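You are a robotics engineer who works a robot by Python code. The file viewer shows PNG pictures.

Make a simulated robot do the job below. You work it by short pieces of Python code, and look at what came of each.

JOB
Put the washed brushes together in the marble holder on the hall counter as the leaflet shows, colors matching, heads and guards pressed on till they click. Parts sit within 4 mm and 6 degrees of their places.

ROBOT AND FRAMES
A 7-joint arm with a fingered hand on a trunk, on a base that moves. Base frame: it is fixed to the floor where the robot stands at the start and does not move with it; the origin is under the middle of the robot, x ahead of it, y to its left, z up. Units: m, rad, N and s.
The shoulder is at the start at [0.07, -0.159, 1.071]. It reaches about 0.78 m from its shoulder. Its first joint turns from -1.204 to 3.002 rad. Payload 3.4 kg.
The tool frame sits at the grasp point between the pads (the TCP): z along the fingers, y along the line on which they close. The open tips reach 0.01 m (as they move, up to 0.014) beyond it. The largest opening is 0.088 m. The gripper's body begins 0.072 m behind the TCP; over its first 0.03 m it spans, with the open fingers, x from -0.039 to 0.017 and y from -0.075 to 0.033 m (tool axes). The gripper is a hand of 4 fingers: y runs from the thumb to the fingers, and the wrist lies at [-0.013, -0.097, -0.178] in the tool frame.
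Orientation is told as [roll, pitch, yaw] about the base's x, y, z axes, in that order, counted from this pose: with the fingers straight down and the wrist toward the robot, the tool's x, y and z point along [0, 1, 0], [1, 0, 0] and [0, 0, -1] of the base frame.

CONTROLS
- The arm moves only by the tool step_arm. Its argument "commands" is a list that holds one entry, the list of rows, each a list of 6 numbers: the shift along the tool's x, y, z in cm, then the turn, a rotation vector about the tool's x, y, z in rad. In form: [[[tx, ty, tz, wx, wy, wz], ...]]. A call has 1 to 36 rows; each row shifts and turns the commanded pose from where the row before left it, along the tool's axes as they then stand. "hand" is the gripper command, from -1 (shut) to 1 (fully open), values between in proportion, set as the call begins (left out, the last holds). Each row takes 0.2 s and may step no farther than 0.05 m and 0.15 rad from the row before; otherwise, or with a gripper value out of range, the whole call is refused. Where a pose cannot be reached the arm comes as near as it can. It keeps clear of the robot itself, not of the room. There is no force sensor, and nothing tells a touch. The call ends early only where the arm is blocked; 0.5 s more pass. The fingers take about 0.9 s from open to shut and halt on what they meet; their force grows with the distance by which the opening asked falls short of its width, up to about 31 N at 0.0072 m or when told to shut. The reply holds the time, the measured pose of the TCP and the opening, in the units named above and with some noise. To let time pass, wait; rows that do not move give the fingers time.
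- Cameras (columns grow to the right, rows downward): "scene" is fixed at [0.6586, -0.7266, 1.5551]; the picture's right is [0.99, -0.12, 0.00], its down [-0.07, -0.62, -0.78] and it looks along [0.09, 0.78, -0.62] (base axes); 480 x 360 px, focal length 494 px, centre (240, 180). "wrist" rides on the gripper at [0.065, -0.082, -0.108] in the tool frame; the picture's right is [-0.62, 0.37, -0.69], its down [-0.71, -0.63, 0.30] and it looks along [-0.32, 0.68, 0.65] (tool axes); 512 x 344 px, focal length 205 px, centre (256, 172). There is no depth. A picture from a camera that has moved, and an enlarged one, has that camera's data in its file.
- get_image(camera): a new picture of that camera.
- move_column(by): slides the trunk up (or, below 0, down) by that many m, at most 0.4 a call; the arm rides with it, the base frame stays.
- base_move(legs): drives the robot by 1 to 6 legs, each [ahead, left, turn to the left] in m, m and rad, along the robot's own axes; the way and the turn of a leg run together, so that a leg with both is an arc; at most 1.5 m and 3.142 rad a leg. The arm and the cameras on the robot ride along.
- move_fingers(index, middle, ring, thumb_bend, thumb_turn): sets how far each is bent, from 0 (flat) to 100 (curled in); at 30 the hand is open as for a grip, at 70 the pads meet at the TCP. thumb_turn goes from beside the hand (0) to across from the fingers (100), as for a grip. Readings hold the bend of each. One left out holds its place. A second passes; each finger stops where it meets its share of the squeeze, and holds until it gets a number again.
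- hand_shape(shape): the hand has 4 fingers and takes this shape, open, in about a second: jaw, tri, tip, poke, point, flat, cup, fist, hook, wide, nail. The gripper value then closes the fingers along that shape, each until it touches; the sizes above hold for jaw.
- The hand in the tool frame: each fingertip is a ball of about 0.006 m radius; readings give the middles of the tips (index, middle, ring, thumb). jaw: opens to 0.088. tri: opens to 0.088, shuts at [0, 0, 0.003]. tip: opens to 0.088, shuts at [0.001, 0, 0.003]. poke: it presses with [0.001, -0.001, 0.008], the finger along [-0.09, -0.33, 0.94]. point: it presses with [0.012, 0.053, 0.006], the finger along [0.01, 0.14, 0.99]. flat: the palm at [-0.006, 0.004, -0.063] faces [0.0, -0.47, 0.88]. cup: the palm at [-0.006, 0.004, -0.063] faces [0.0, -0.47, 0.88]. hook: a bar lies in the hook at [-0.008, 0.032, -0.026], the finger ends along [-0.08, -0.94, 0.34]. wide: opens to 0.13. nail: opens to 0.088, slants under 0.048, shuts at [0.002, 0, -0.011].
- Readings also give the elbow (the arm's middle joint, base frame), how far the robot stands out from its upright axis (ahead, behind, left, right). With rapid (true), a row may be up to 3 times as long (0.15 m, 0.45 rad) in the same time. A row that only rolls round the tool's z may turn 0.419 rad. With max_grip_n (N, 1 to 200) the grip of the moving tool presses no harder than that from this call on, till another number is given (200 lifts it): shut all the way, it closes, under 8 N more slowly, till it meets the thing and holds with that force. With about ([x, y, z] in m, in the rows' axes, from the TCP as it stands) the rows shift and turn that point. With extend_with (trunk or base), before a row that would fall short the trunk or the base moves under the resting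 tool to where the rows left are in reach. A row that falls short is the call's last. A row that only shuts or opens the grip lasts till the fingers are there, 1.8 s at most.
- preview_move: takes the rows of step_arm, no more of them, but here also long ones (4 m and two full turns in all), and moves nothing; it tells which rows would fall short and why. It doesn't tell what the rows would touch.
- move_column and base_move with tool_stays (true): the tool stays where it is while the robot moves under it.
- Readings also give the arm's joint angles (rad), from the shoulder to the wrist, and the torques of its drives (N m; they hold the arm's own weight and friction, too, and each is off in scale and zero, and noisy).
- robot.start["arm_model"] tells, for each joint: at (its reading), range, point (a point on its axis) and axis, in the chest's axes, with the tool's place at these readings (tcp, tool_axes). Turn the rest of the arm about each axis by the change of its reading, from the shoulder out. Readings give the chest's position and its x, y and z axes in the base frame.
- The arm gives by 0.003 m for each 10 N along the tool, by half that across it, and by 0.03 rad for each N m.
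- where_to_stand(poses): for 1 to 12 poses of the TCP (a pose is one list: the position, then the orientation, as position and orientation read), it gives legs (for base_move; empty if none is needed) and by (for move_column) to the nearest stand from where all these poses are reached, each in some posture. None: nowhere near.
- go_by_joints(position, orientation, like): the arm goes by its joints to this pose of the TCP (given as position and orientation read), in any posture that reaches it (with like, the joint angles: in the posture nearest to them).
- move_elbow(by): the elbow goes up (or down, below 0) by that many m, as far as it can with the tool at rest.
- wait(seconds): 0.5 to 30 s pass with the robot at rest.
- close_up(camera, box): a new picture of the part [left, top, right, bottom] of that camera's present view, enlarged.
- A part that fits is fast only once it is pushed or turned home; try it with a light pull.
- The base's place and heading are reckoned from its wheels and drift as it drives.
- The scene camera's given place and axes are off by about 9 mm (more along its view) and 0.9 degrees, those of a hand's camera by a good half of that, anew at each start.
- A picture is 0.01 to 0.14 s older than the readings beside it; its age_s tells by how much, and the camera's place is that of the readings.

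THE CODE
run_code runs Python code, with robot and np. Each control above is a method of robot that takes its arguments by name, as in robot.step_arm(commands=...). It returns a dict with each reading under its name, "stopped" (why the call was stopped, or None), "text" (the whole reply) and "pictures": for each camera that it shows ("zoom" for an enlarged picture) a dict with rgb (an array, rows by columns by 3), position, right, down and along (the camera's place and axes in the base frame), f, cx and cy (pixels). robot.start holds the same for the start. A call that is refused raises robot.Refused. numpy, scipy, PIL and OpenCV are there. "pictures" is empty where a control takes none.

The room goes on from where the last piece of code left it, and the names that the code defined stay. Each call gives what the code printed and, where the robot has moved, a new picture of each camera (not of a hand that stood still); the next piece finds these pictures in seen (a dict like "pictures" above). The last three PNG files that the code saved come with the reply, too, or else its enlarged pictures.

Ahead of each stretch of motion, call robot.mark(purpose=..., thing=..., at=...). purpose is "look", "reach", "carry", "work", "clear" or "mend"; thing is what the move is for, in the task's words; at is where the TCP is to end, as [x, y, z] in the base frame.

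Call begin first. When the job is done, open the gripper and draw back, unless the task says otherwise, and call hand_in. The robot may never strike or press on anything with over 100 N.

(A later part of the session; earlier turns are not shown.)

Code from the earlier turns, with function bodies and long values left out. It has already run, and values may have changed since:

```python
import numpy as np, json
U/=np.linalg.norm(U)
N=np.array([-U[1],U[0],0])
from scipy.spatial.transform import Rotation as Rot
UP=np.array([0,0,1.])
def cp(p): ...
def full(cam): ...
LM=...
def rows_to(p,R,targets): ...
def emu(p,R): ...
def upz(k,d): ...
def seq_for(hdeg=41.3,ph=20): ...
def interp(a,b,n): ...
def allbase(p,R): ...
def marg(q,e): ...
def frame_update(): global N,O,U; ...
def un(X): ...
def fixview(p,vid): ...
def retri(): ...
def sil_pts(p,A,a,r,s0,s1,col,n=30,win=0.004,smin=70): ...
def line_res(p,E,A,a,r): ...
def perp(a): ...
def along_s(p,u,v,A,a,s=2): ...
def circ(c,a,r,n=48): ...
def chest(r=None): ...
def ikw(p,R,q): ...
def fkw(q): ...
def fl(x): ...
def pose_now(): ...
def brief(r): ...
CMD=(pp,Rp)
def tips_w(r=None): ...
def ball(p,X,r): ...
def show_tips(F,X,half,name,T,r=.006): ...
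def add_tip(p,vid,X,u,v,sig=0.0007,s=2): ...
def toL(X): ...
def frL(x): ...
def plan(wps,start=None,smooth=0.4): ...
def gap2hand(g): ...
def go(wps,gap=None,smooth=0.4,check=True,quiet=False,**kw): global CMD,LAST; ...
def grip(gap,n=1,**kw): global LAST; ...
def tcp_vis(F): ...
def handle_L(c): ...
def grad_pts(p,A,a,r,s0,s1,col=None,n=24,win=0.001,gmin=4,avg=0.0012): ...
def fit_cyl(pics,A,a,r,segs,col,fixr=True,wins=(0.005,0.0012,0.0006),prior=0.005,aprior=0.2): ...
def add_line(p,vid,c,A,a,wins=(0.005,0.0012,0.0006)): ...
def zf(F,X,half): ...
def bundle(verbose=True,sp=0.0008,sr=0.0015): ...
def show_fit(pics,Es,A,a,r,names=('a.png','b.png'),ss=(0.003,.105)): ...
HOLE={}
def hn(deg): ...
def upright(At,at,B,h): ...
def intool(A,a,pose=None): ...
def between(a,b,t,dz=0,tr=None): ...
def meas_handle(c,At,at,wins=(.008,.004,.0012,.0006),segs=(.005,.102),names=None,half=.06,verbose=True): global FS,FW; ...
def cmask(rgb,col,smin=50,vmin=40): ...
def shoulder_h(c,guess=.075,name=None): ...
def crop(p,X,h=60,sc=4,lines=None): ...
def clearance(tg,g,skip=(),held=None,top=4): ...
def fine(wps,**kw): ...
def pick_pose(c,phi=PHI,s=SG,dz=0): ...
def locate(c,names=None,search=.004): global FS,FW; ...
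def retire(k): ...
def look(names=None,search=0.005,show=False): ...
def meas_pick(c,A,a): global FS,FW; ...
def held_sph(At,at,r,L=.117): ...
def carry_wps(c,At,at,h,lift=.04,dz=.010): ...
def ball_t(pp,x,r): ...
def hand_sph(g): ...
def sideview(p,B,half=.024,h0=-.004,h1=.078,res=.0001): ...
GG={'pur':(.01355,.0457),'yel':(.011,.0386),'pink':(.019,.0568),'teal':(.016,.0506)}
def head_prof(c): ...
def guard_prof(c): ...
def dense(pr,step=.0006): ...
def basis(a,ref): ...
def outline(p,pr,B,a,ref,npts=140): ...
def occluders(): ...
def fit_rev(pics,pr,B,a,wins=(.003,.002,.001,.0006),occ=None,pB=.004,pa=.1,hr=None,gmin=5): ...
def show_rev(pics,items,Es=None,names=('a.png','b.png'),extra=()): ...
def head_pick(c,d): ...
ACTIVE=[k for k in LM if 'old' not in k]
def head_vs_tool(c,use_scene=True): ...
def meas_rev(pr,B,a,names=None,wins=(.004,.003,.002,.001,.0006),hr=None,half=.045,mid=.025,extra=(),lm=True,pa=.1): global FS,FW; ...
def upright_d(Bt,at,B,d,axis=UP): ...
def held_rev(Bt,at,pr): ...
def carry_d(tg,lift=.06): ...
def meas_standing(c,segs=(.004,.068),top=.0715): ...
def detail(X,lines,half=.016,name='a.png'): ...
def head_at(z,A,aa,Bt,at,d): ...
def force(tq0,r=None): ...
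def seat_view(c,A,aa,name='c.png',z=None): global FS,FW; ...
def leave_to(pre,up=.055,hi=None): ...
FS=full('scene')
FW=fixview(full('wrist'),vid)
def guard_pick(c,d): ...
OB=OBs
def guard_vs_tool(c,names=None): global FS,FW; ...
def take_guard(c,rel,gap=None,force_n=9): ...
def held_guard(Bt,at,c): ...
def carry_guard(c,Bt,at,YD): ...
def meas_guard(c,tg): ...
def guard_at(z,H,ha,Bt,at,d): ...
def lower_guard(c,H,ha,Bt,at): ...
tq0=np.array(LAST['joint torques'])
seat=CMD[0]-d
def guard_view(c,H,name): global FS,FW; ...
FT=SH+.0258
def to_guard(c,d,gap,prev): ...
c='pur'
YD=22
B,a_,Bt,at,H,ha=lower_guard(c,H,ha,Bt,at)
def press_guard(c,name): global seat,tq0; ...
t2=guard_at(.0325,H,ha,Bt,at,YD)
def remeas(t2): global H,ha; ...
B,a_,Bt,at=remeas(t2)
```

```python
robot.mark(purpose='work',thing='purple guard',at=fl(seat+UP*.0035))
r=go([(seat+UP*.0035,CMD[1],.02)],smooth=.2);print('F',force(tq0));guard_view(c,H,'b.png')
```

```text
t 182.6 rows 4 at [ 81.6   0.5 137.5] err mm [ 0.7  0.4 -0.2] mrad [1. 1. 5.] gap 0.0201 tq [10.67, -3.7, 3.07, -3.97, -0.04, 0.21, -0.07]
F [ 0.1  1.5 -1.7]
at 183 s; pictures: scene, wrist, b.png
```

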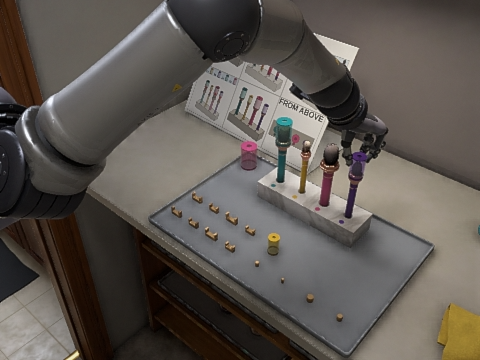

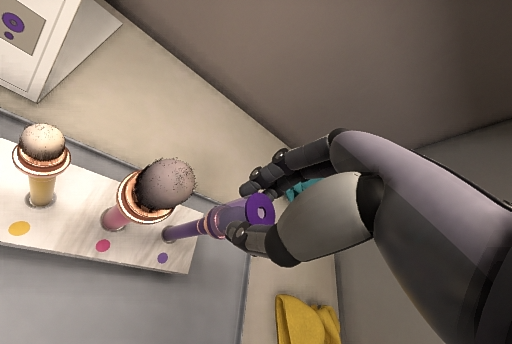

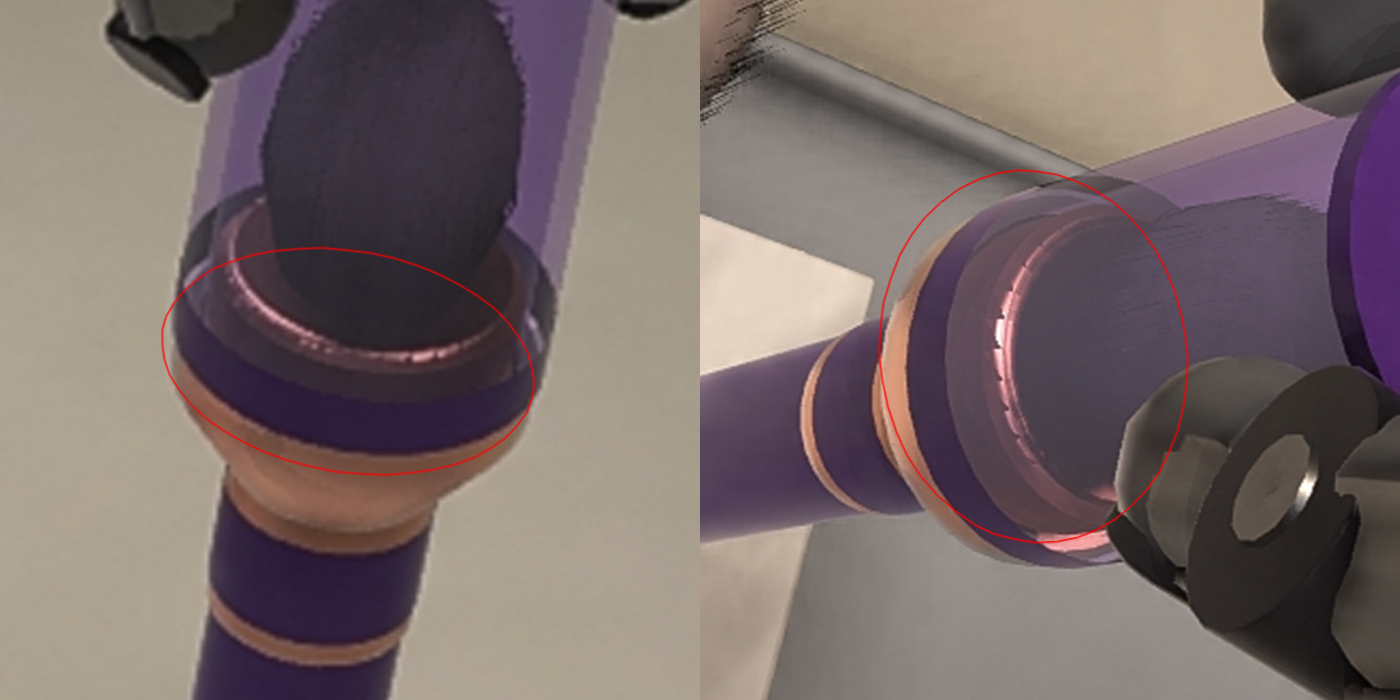

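```python
robot.mark(purpose='work',thing='purple guard',at=fl(seat))
r=go([(seat-UP*.0005,CMD[1],.02)],smooth=.2);print('F',force(tq0))
OB['sb_pur']=(*HOLE['pur'][:2],GG['pur'][0],FT+GG['pur'][1])
c='yel';wps,pk,mm=to_guard(c,30,.034,'pur');print(mm,[np.round(toL(w[0])*1000) for w in wps])
clearance(fine(wps),.038,top=5,skip=['st_pur','sb_pur']);clearance(fine(wps)[6:],.038,top=3)
print(robot.preview_move(commands=[rows_to(*CMD,plan(wps))])['text'])
```

```text
t 183.5 rows 2 at [ 81.   -0.6 133.5] err mm [ 0.1 -0.7 -0.2] mrad [-0.  2.  2.] gap 0.0201 tq [9.4, -3.77, 2.34, -3.11, -0.09, 0.19, 0.03]
F [-0.1  0.1  1.8]
clear: g_yel 15(row 38,s2), sb_pink 22(row 12,s0), st_pink 37(row 0,s2), tray 51(row 38,s0), holder 72(row 38,s14) of 39
clear: sb_pur 4(row 0,s1), g_yel 15(row 32,s2), sb_pink 22(row 6,s0) of 33
0.01502368975720116 [array([ 81.,   0., 166.]), array([ 39., -85., 154.]), array([  12., -138.,   58.]), array([  10., -142.,   18.])]
clear: g_yel 16(row 38,s2), sb_pink 22(row 12,s0), st_pink 37(row 0,s2), tray 51(row 38,s0), holder 70(row 38,s14) of 39
clear: sb_pur 5(row 0,s1), g_yel 16(row 32,s2), sb_pink 22(row 6,s0) of 33
every row is in reach
fingertips at the last pose, as now bent (base frame): [[0.801, -0.055, 0.9], [0.808, -0.07, 0.901], [0.793, -0.087, 0.958], [0.774, -0.069, 0.901]]
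at 183 s; pictures: scene, wrist
```

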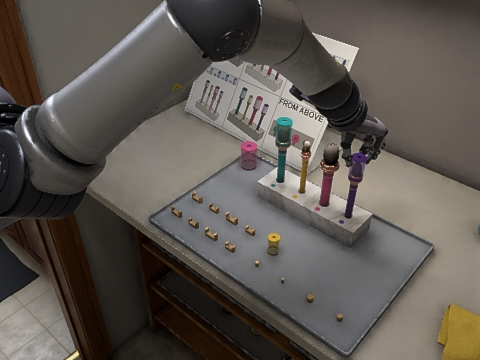

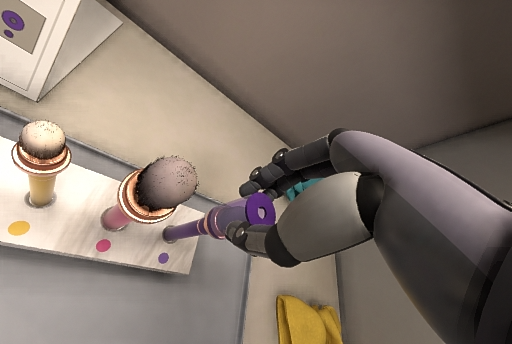

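```python
robot.mark(purpose='clear',thing='purple guard',at=fl(wps[0][0]))
r=grip(.038)
robot.mark(purpose='reach',thing='yellow guard',at=fl(pk[0]))
r=go(wps)
rel=guard_vs_tool(c)
```

```text
t 184.8 gap 0.0376 bend [53.0, 53.0, 96.0, 54.0, 100.0] tips [[0.0081, 0.025, 0.0034], [-0.0075, 0.025, 0.0029], [-0.0208, -0.006, -0.0464], [-0.0012, -0.0256, 0.0022]] None
t 187.9 rows 13 at [   8.9 -142.4   16.8] err mm [-1.4 -0.  -1.1] mrad [ 4.  2. -2.] gap 0.038 tq [8.39, -3.66, 2.59, -1.06, -0.29, -0.19, 0.01]
w44 dot_teal off mm [-0.83  0.09] r 5.44 in 1.00
w44 dot_yel off mm [-0.9   0.31] r 5.39 in 1.00
w44 dot_pink off mm [-0.95  0.51] r 5.43 in 1.00
w44 dot_pur off mm [-1.01  0.7 ] r 5.43 in 1.00
w44 g_yel off mm [-0.59  0.59] r 10.94 in 0.92
guard top from tool: vis [  2.2  -0.2 -19.4] read [  1.4  -0.  -19.9] cmd [ -0.  -0. -21.]
at 188 s; pictures: scene, wrist, a.png, b.png
```

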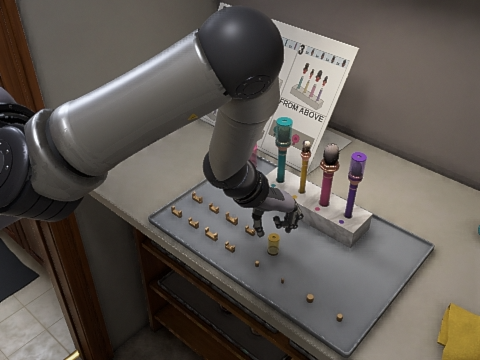

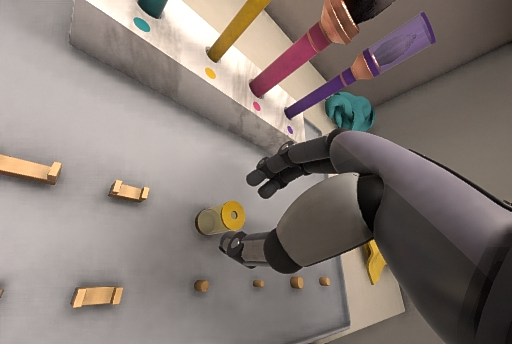

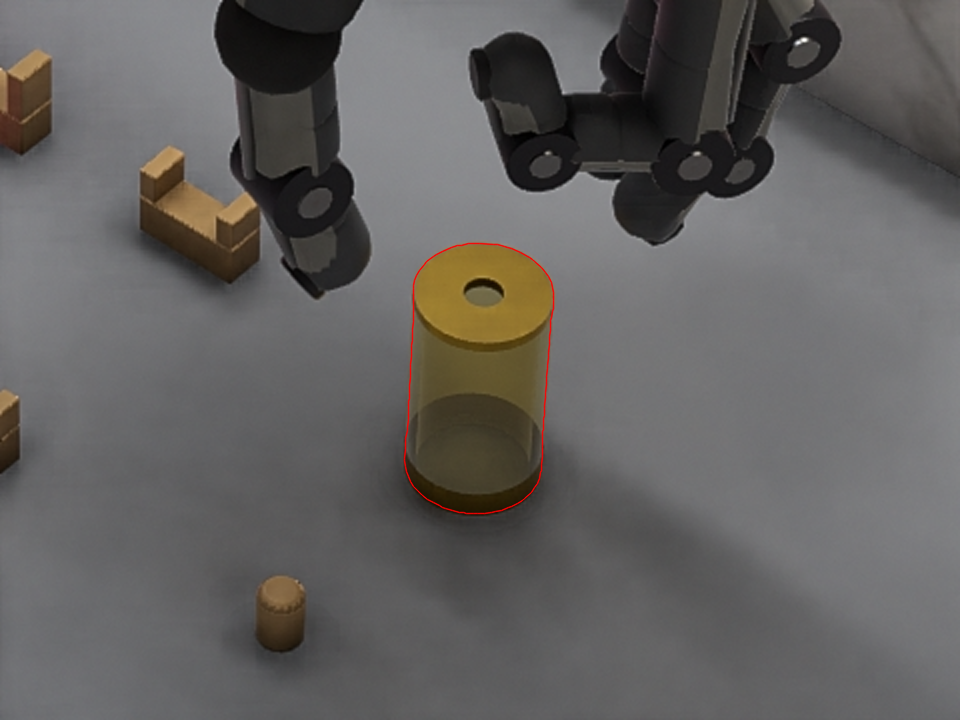

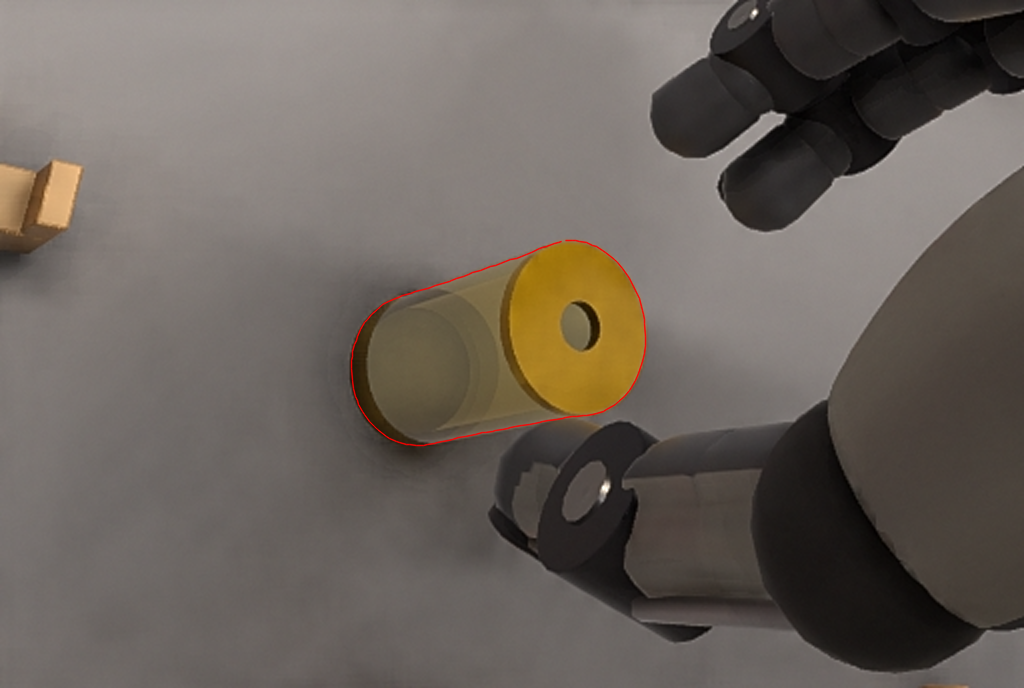

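```python
B,a_,Bt,at,pics=take_guard(c,rel,gap=.033,force_n=9)
```

```text
t 189.4 rows 6 at [  13.7 -142.7   -8.9] err mm [ 1.3 -0.5 -0.3] mrad [ 4.  2. -4.] gap 0.0334 tq [7.59, -2.65, 2.97, -1.17, -0.26, -0.35, 0.03]
t 190.9 gap 0.016 bend [64.0, 65.0, 96.0, 61.0, 100.0] tips [[0.0077, 0.0131, 0.003], [-0.007, 0.0116, 0.003], [-0.0213, -0.0061, -0.048], [-0.0001, -0.0169, 0.0019]] None
w45 dot_yel off mm [-0.21  0.26] r 5.38 in 1.00
w45 dot_pink off mm [-0.29  0.37] r 5.44 in 1.00
w45 dot_pur off mm [-0.41  0.48] r 5.42 in 1.00
base [   8.54 -143.36  -41.48] lean [1.57 1.87] [(52, 82), (87, 104)] in tool [ 2.81 -2.92 32.83] [-0.007  0.042 -0.999]
at 191 s; pictures: scene, wrist, a.png, b.png
```

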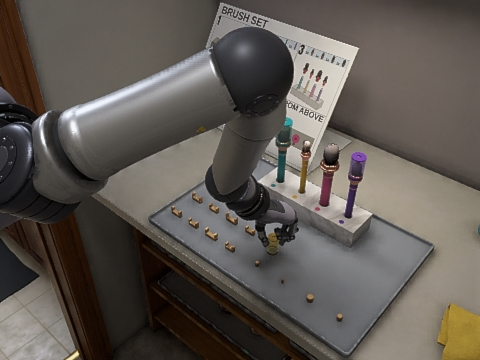

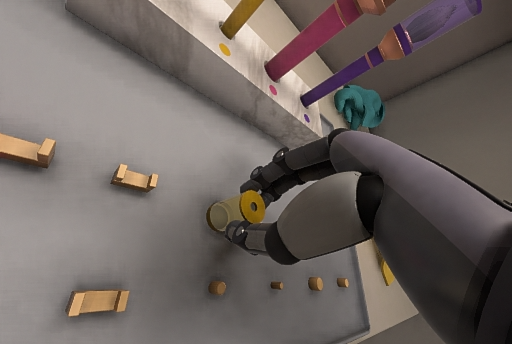

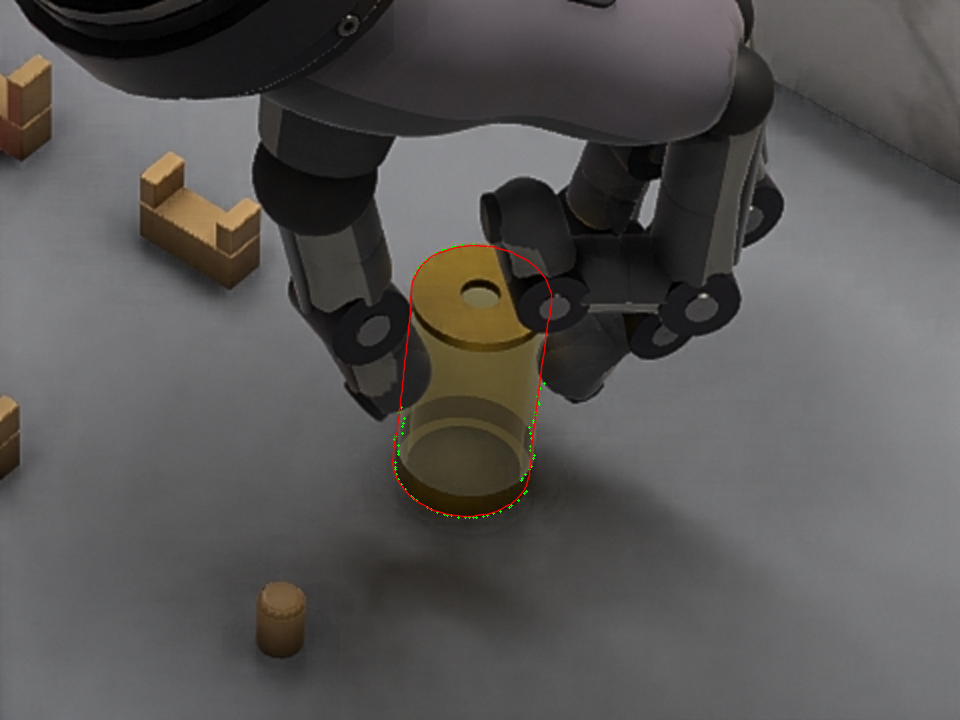

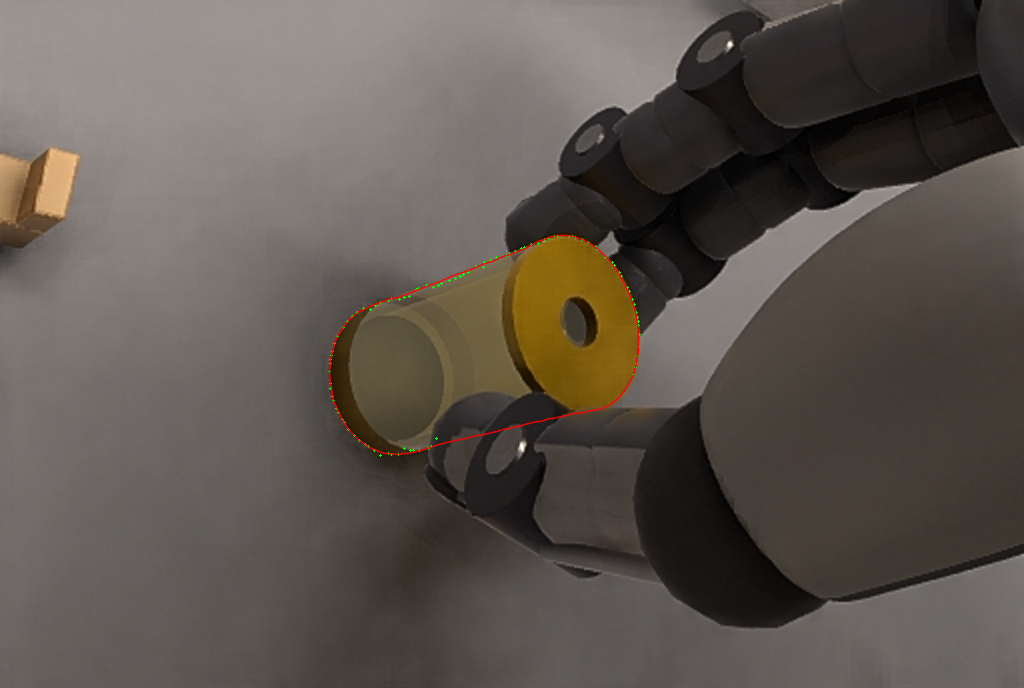

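```python
for YD in (15,22,30):
    print('YD',YD)
    wps,tg=carry_guard(c,Bt,at,YD)
    clearance(fine(wps)[6:],.018,held=held_guard(Bt,at,c),skip=['sb_'+c])
    fin=upright_d(Bt,at,frL(HOLE[c])+UP*(FT-.002),YD)
    clearance([fin],.036,skip=['sb_'+c,'st_'+c])
    print(robot.preview_move(commands=[rows_to(*CMD,plan(wps+[(*fin,.1)]))])['text'][:200])
```

```text
YD 15
clear: tray 26(row 0,s21), sb_teal 27(row 30,s21), sb_pink 29(row 32,s21), st_yel 31(row 32,s21) of 33
clear: sb_pink 8(row 0,s6), st_pink 30(row 0,s1), sb_teal 34(row 0,s3), st_teal 41(row 0,s2) of 1
every row is in reach
fingertips at the last pose, as now bent (base frame): [[0.881, 0.071, 1.01], [0.886, 0.058, 1.01], [0.875, 0.037, 1.06], [0.858, 0.051, 1.01]]
YD 22
clear: tray 26(row 0,s21), sb_teal 27(row 30,s21), sb_pink 29(row 32,s21), st_yel 31(row 32,s21) of 33
clear: sb_pink 7(row 0,s6), st_pink 28(row 0,s1), sb_teal 31(row 0,s3), st_teal 39(row 0,s2) of 1
every row is in reach
fingertips at the last pose, as now bent (base frame): [[0.882, 0.069, 1.01], [0.886, 0.056, 1.01], [0.872, 0.036, 1.06], [0.857, 0.052, 1.01]]
YD 30
clear: tray 26(row 0,s21), sb_teal 27(row 30,s21), sb_pink 28(row 32,s1), st_yel 31(row 32,s21) of 33
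clear: sb_pink 8(row 0,s6), st_pink 25(row 0,s1), sb_teal 27(row 0,s3), st_teal 36(row 0,s2) of 1
every row is in reach
fingertips at the last pose, as now bent (base frame): [[0.883, 0.068, 1.01], [0.885, 0.054, 1.01], [0.869, 0.036, 1.06], [0.856, 0.054, 1.01]]
at 191 s; pictures: scene, wrist
```

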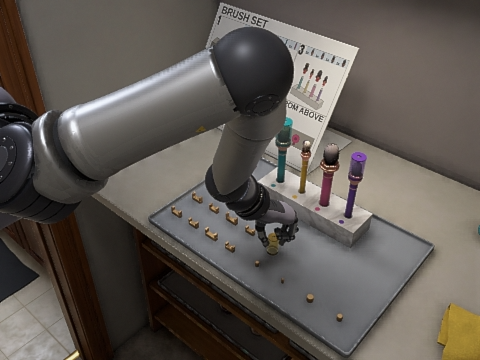

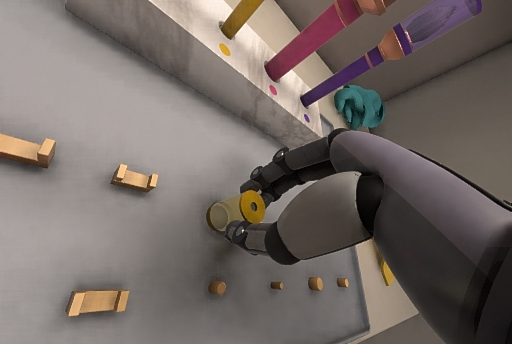

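```python
YD=25
wps,tg=carry_guard(c,Bt,at,YD)
robot.mark(purpose='carry',thing='yellow guard',at=fl(tg[0]))
r=go(wps)
B,a_,Bt,at,H,ha=meas_guard(c,tg)
```

```text
t 194.1 rows 13 at [-23.5  -0.3 166.5] err mm [ 1.3 -0.6 -1.3] mrad [3. 1. 7.] gap 0.0166 tq [9.68, -1.59, 2.51, -3.72, -0.25, 0.02, 0.03]
w46 dot_teal off mm [-0.63 -0.5 ] r 5.46 in 1.00
w46 dot_yel off mm [-0.84 -0.3 ] r 5.43 in 1.00
w46 dot_pink off mm [-1.03 -0.07] r 5.44 in 0.89
w46 dot_pur off mm [-1.21  0.16] r 5.44 in 1.00
base [-25.9    1.71 134.42] lean [-2.71  0.34] [(83, 101), (91, 109)] in tool [ 1.77 -0.6  33.31] [ 0.038  0.027 -0.999]
head off nominal [ 0.21 -0.09  0.41] lean [0.05 0.02] [(84, 111), (61, 90)] | guard base off seat axis [ 1.68  1.79 35.21]
at 194 s; pictures: scene, wrist, a.png, b.png
```

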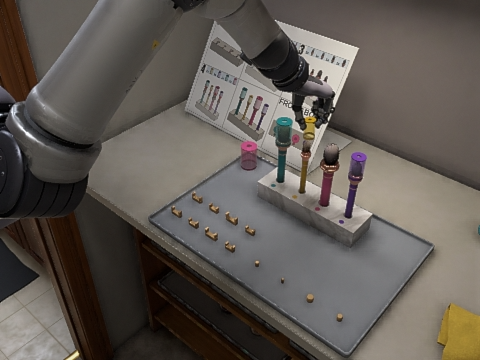

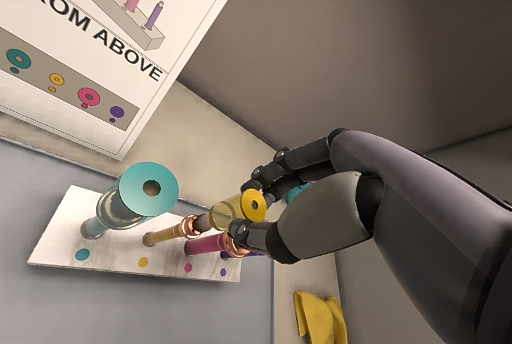

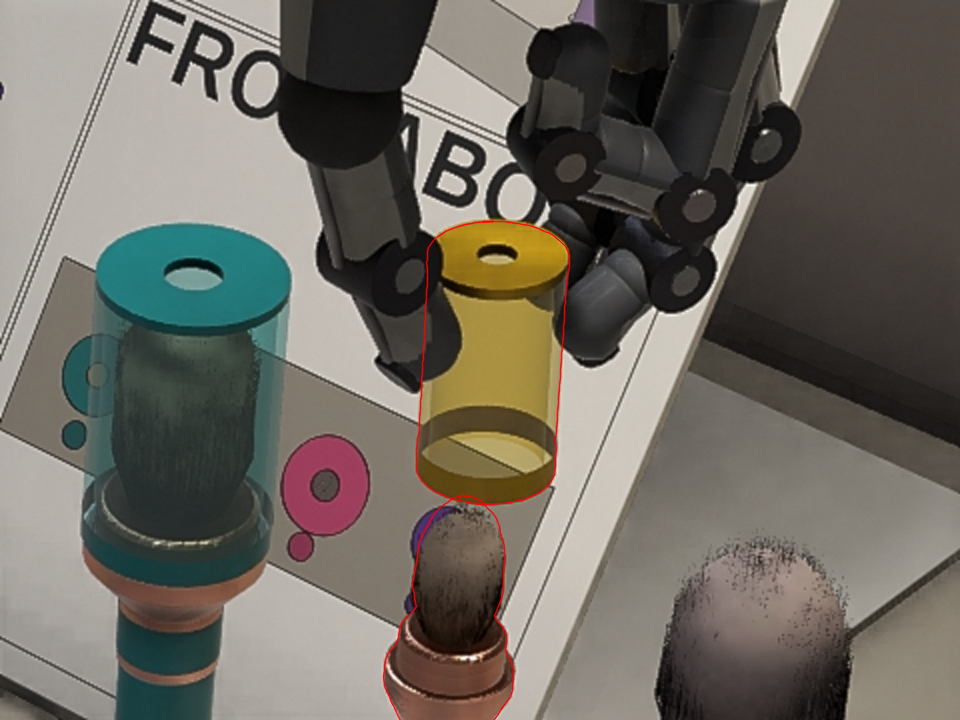

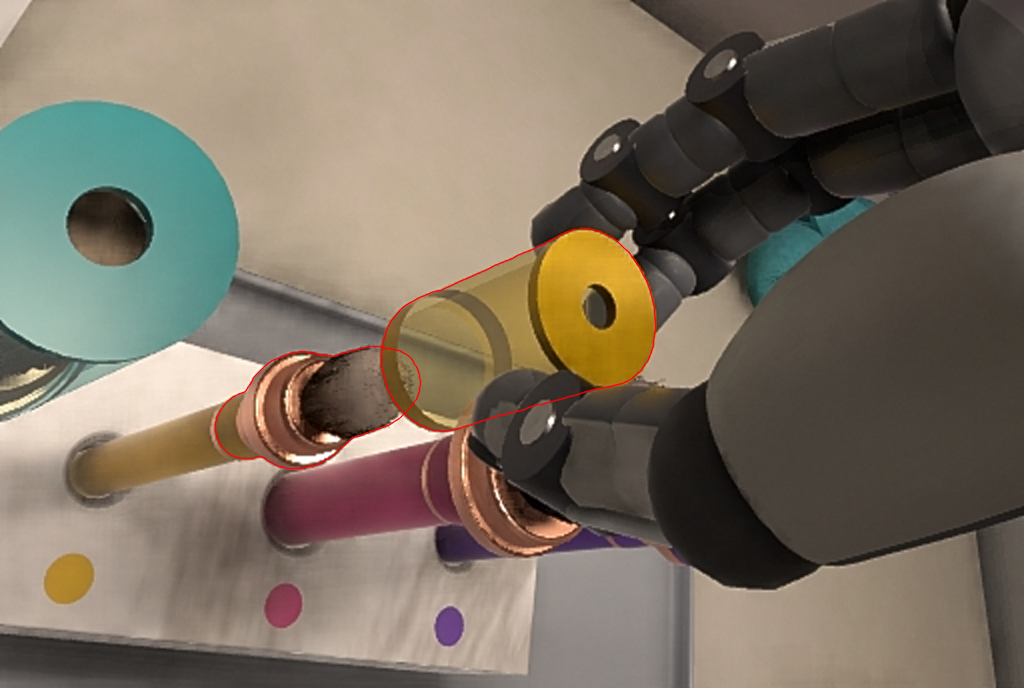

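```python
t2=guard_at(.033,H,ha,Bt,at,YD);clearance([t2,(t2[0]-UP*.012,t2[1])],.018,skip=['sb_'+c,'st_'+c])
robot.mark(purpose='carry',thing='yellow guard',at=fl(t2[0]))
B,a_,Bt,at,H,ha=lower_guard(c,H,ha,Bt,at)
```

```text
clear: sb_pink 5(row 1,s6), st_pink 26(row 1,s1), sb_teal 30(row 1,s3), st_teal 39(row 1,s2) of 2
t 196.1 rows 8 at [-23.8  -0.4 137. ] err mm [ 1.2  1.2 -1.5] mrad [ 2. -0. -1.] gap 0.0144 tq [9.81, -2.18, 1.67, -3.63, -0.25, 0.17, 0.01]
w47 dot_teal off mm [ 0.67 -0.29] r 5.47 in 1.00
w47 dot_yel off mm [ 0.63 -0.2 ] r 5.45 in 1.00
w47 dot_pink off mm [ 0.67 -0.09] r 5.47 in 1.00
w47 dot_pur off mm [ 0.72 -0.05] r 5.46 in 1.00
base [-29.17  -0.6  105.33] lean [1.29 1.59] [(56, 91), (87, 111)] in tool [ 2.99 -1.73 33.21] [ 0.029  0.062 -0.998]
head [(48, 50), (23, 47)] [ 0.13 -0.16 72.62] guard base from flange top [-1.55 -0.45  9.72]
at 196 s; pictures: scene, wrist, a.png, b.png
```

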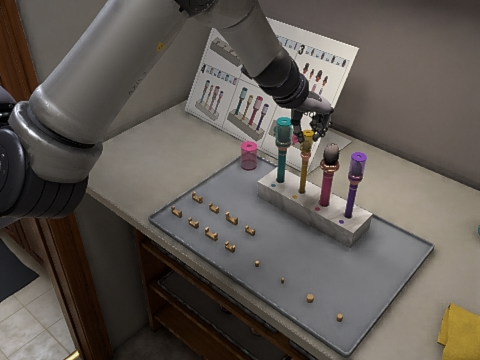

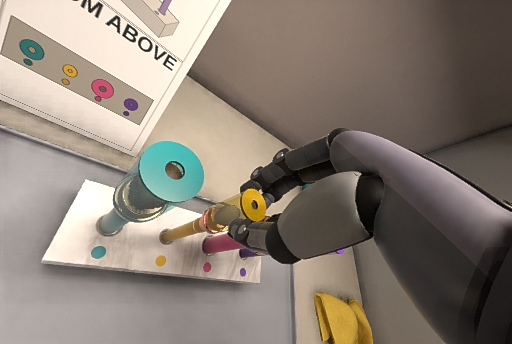

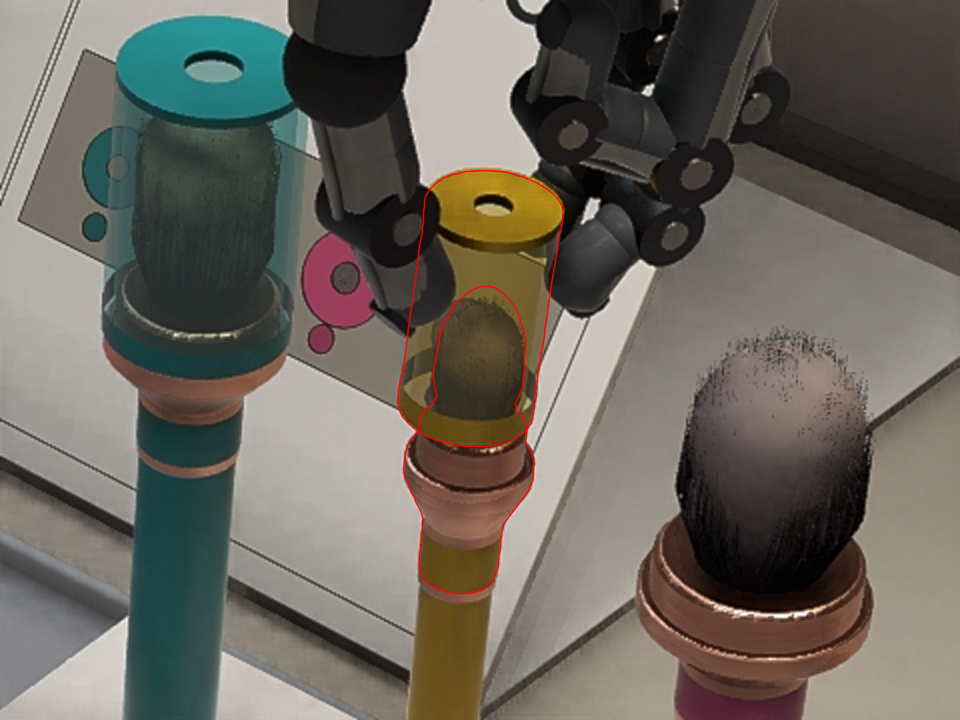

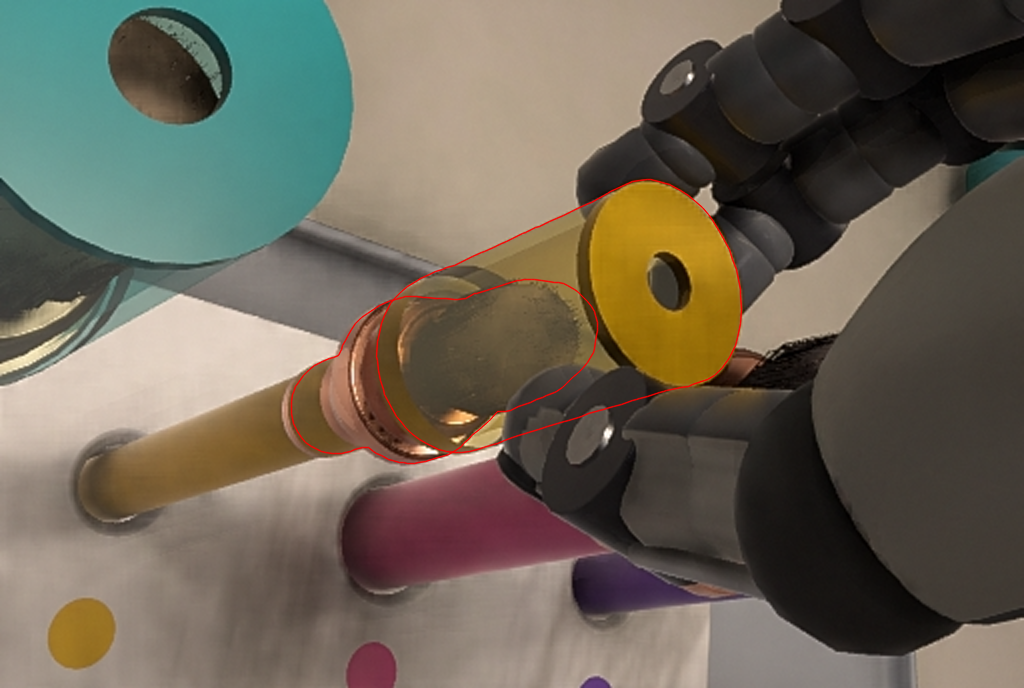

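```python
def rel_fix(B,a,H,ha,z=.0325):
    w=np.cross(a,UP);Rr=Rot.from_rotvec(w).as_matrix();Bn=H+ha*.027+UP*(z-.027)
    return Bn+Rr@(CMD[0]-B),Rr@CMD[1]
t2=rel_fix(B,a_,H,ha);t2b=guard_at(.0325,H,ha,Bt,at,YD)
print(np.round((t2[0]-CMD[0])@np.c_[U,N,UP]*1000,2),np.round((t2b[0]-CMD[0])@np.c_[U,N,UP]*1000,2))
clearance([t2,(t2[0]-UP*.012,t2[1])],.018,skip=['sb_'+c,'st_'+c])
robot.mark(purpose='carry',thing='yellow guard',at=fl(t2[0]))
r=go([(*t2,.008,.1)],smooth=.2)
B,a_,Bt,at=remeas(t2)
```

```text
[ 0.82 -0.47 -0.17] [ 0.82 -0.47 -0.17]
clear: sb_pink 5(row 1,s6), st_pink 25(row 1,s1), sb_teal 31(row 0,s3), st_teal 40(row 1,s2) of 2
t 197.0 rows 3 at [-24.7  -1.9 137.1] err mm [-0.5  0.2 -1.2] mrad [1. 5. 1.] gap 0.0144 tq [10.78, -1.9, 1.57, -3.74, -0.18, 0.01, 0.02]
w48 dot_teal off mm [ 0.3 -0.1] r 5.48 in 1.00
w48 dot_yel off mm [ 0.32 -0.14] r 5.47 in 1.00
w48 dot_pink off mm [ 0.42 -0.21] r 5.48 in 1.00
w48 dot_pur off mm [ 0.55 -0.35] r 5.48 in 1.00
base [-27.24  -0.36 103.86] lean [-0.12 -0.26] [(75, 92), (76, 111)] in tool [ 2.54 -1.84 34.44] [ 0.029  0.057 -0.998]
head [(46, 49), (22, 47)] [ 0.05 -0.05 72.44] guard base from flange top [ 0.45 -0.3   8.42]
at 197 s; pictures: scene, wrist, a.png, b.png
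```

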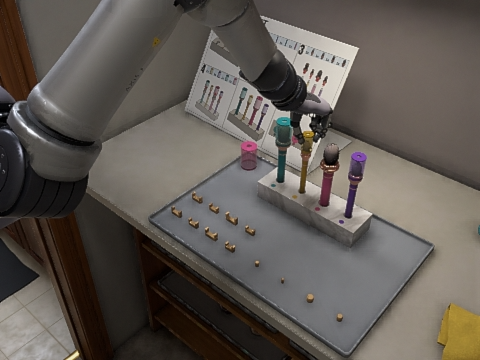

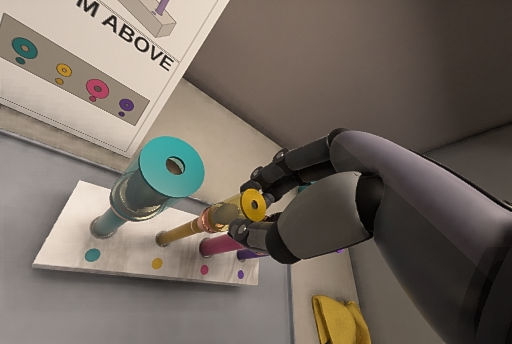

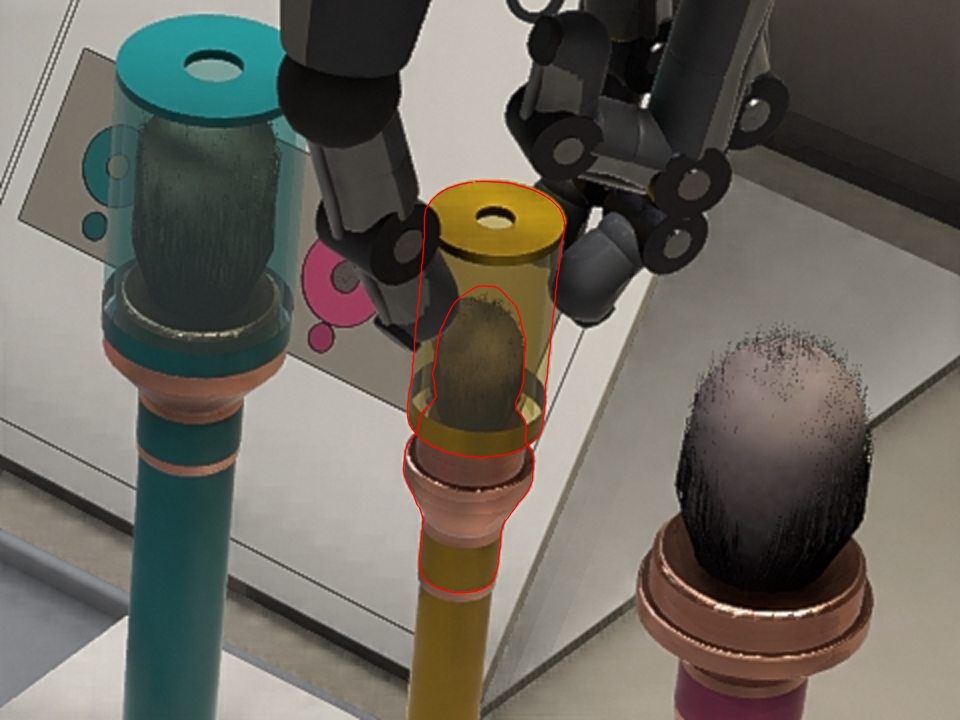

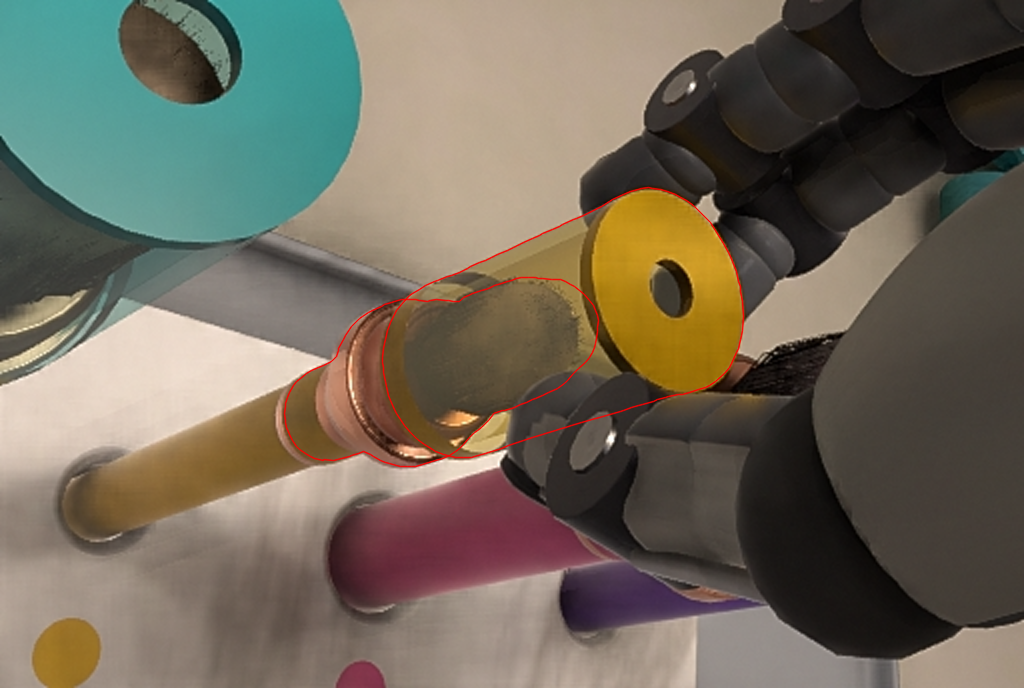

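```python
press_guard('yel','yellow guard')
```

```text
t 198.8 rows 8 at [-25.1  -1.4 125.4] err mm [-0.5  0.4  2.5] mrad [-2.  6. -0.] gap 0.0172 tq [6.12, -0.85, 1.17, -1.44, -0.01, 0.06, -0.03]
[[0.0069, 0.0115, 0.0031], [-0.0079, 0.0099, 0.002], [-0.0216, -0.003, -0.0555], [-0.0012, -0.0164, 0.0014]] F [-0.4 -1.5  9.4]
at 199 s; pictures: scene, wrist, c.png
```

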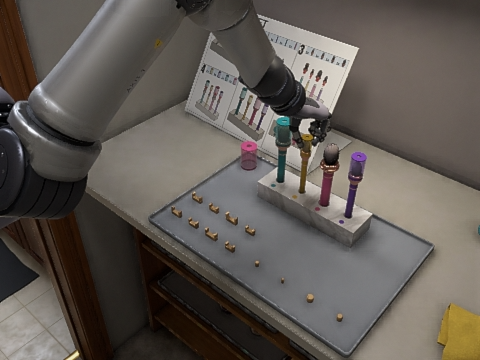

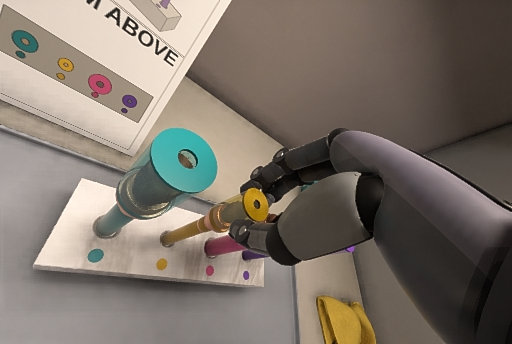

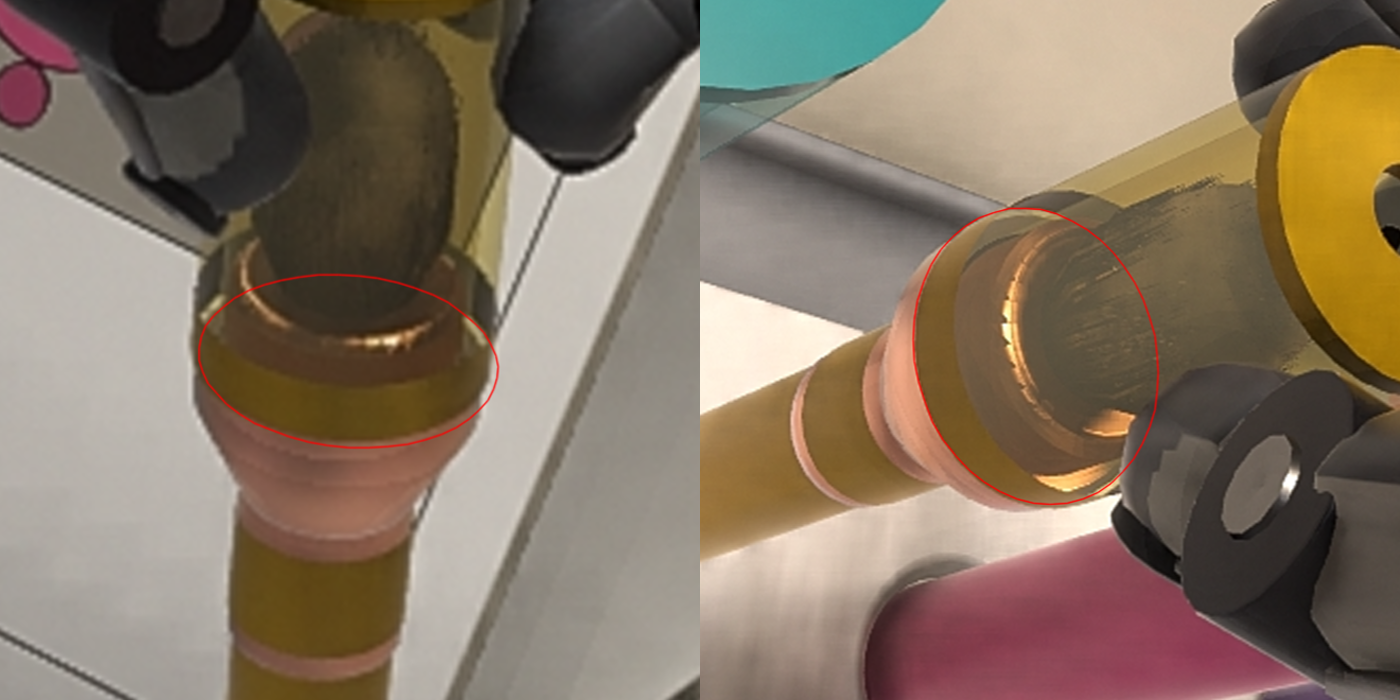

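```python
robot.mark(purpose='work',thing='yellow guard',at=fl(seat+UP*.0025))
r=go([(seat+UP*.0025,CMD[1],.02)],smooth=.2);print('F',force(tq0));guard_view(c,H,'b.png')
```

```text
t 200.0 rows 4 at [-24.2  -1.5 130.8] err mm [ 0.3  0.3 -1.6] mrad [ 3.  4. -1.] gap 0.0135 tq [10.95, -1.4, 1.94, -4.08, -0.1, -0.02, -0.04]
F [ 0.1  0.5 -0.9]
at 200 s; pictures: scene, wrist, b.png
```

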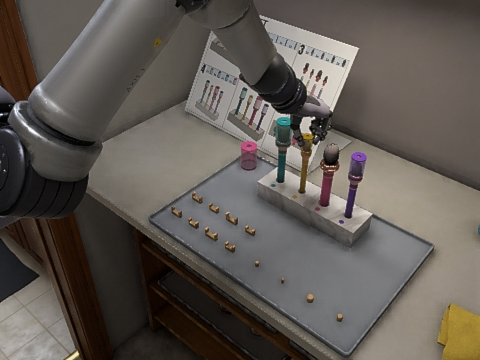

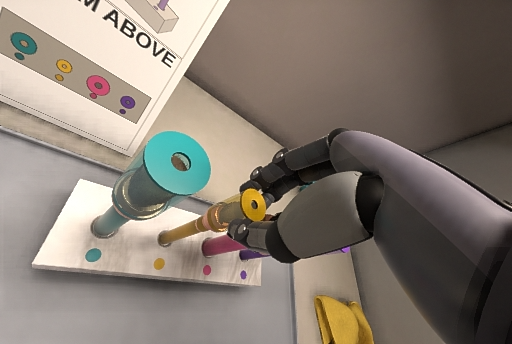

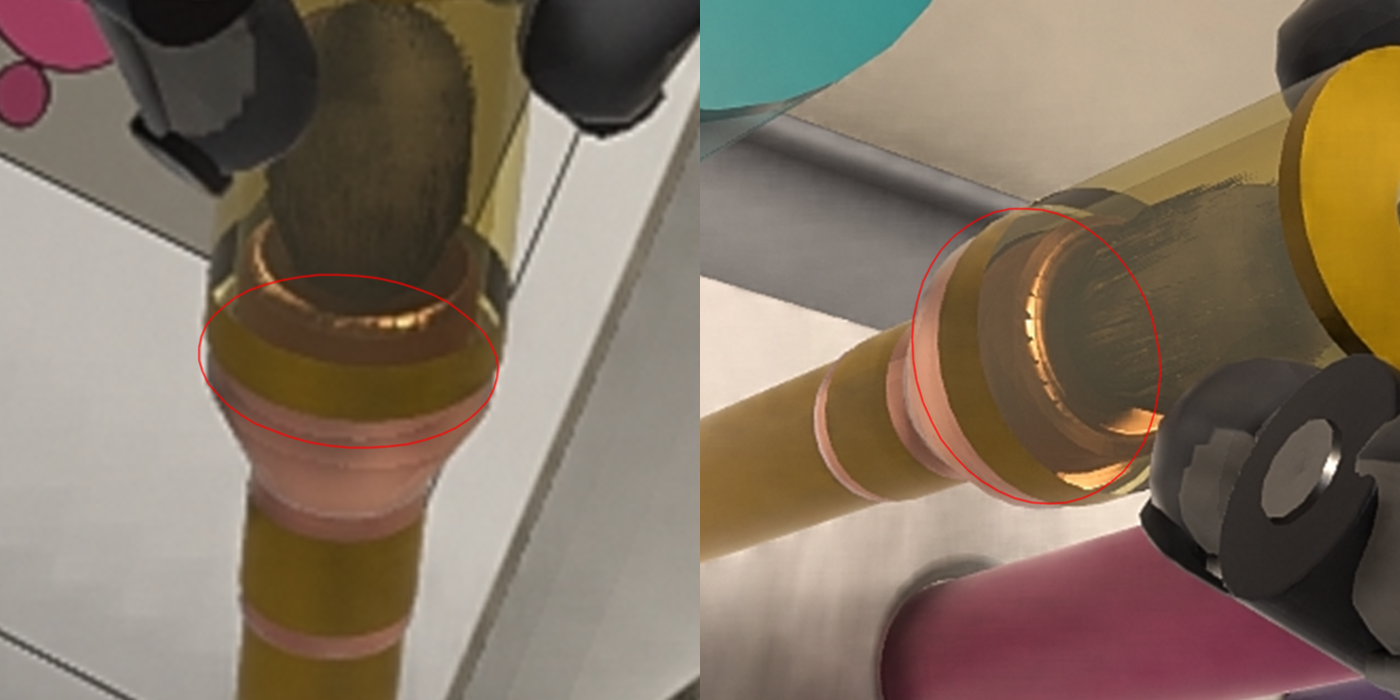

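```python
robot.mark(purpose='work',thing='yellow guard',at=fl(seat))
r=go([(seat-UP*.001,CMD[1],.02)],smooth=.2);print('F',force(tq0))
OB['sb_yel']=(*HOLE['yel'][:2],GG['yel'][0],FT+GG['yel'][1])
c='pink'
vid=look();bundle(False);FS=full('scene');FW=full('wrist')
X=LM['g_pink'];print(np.round(toL(X)*1000,1))
show_rev([zf(FS,X-UP*.025,.06)],[(guard_prof(c),X-UP*GG[c][1],UP)])
for d in (10,20,30):
    pk=guard_pick(c,d);pre=(pk[0]+UP*.028,pk[1]);u=(CMD[0]+UP*.046,CMD[1])
    m=between(u,pre,.62);m=(frL([toL(m[0])[0],.012,toL(u[0])[2]+.002]),m[1]);m2=between(u,pre,.97);m2=(m2[0]*[1,1,0]+UP*(pre[0][2]+.045),m2[1])
    wps=[(*u,.1),(*m,.18),(*m2,.18),(*pre,.08)]
    print(d,[np.round(toL(w[0])*1000) for w in wps])
    clearance(fine(wps)[:8],.05,top=5,skip=['st_yel','sb_yel']);clearance(fine(wps)[6:],.05,top=5);clearance([pk],.05,skip=['g_pink'])
    print(robot.preview_move(commands=[rows_to(*CMD,plan(wps+[(*pk,.1)]))])['text'][:100])
```

```text
t 200.9 rows 2 at [-23.2  -0.4 128.7] err mm [ 1.4  1.4 -0.2] mrad [-0.  6. -0.] gap 0.0136 tq [9.31, -1.47, 1.66, -3.45, -0.21, -0.02, 0.03]
F [-0.4 -1.8  3.2]
w49 dot_teal off mm [-0.42 -0.99] r 5.50 in 1.00
w49 dot_yel off mm [-0.27 -1.06] r 5.47 in 1.00
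w49 dot_pink off mm [-0.09 -1.12] r 5.49 in 1.00
w49 dot_pur off mm [ 0.12 -1.23] r 5.48 in 1.00
[-204.2   36.    14.8]
10 [array([-25.,  -2., 175.]), array([-136.,   12.,  177.]), array([-199.,   35.,   81.]), array([-204.,   36.,   36.])]
clear: sb_pink 9(row 0,s6), st_pink 29(row 0,s1), sb_teal 31(row 7,s2), st_teal 40(row 0,s2), sb_pur 60(row 0,s6) of 8
clear: g_pink 15(row 35,s2), sb_yel 18(row 0,s2), sb_teal 19(row 7,s2), sb_pink 22(row 0,s1), st_yel 45(row 0,s2) of 36
clear: tray 41(row 0,s0), leaflet 42(row 0,s14), holder 59(row 0,s6), sb_teal 67(row 0,s10) of 1
every row is in reach
fingertips at the last pose, as now bent (base frame): [[0.782, 0.226, 0.89], 
20 [array([-25.,  -2., 175.]), array([-136.,   12.,  177.]), array([-199.,   35.,   81.]), array([-204.,   36.,   36.])]
clear: sb_pink 9(row 0,s6), st_pink 29(row 0,s1), sb_teal 31(row 7,s2), st_teal 40(row 0,s2), sb_pur 60(row 0,s6) of 8
clear: g_pink 15(row 35,s2), sb_yel 18(row 0,s2), sb_teal 19(row 7,s2), sb_pink 22(row 0,s1), st_yel 45(row 0,s2) of 36
clear: tray 41(row 0,s0), leaflet 42(row 0,s14), holder 58(row 0,s6), st_teal 71(row 0,s8) of 1
every row is in reach
fingertips at the last pose, as now bent (base frame): [[0.784, 0.224, 0.89], 
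30 [array([-25.,  -2., 175.]), array([-136.,   12.,  177.]), array([-199.,   35.,   81.]), array([-204.,   36.,   36.])]
clear: sb_pink 9(row 0,s6), st_pink 29(row 0,s1), sb_teal 31(row 7,s2), st_teal 40(row 0,s2), sb_pur 60(row 0,s6) of 8
clear: g_pink 15(row 35,s2), sb_yel 18(row 0,s2), sb_teal 19(row 7,s2), sb_pink 22(row 0,s1), st_yel 45(row 0,s2) of 36
clear: tray 41(row 0,s0), leaflet 43(row 0,s14), holder 58(row 0,s6), st_teal 69(row 0,s20) of 1
every row is in reach
fingertips at the last pose, as now bent (base frame): [[0.786, 0.223, 0.89],
at 201 s; pictures: scene, wrist, a.png
```

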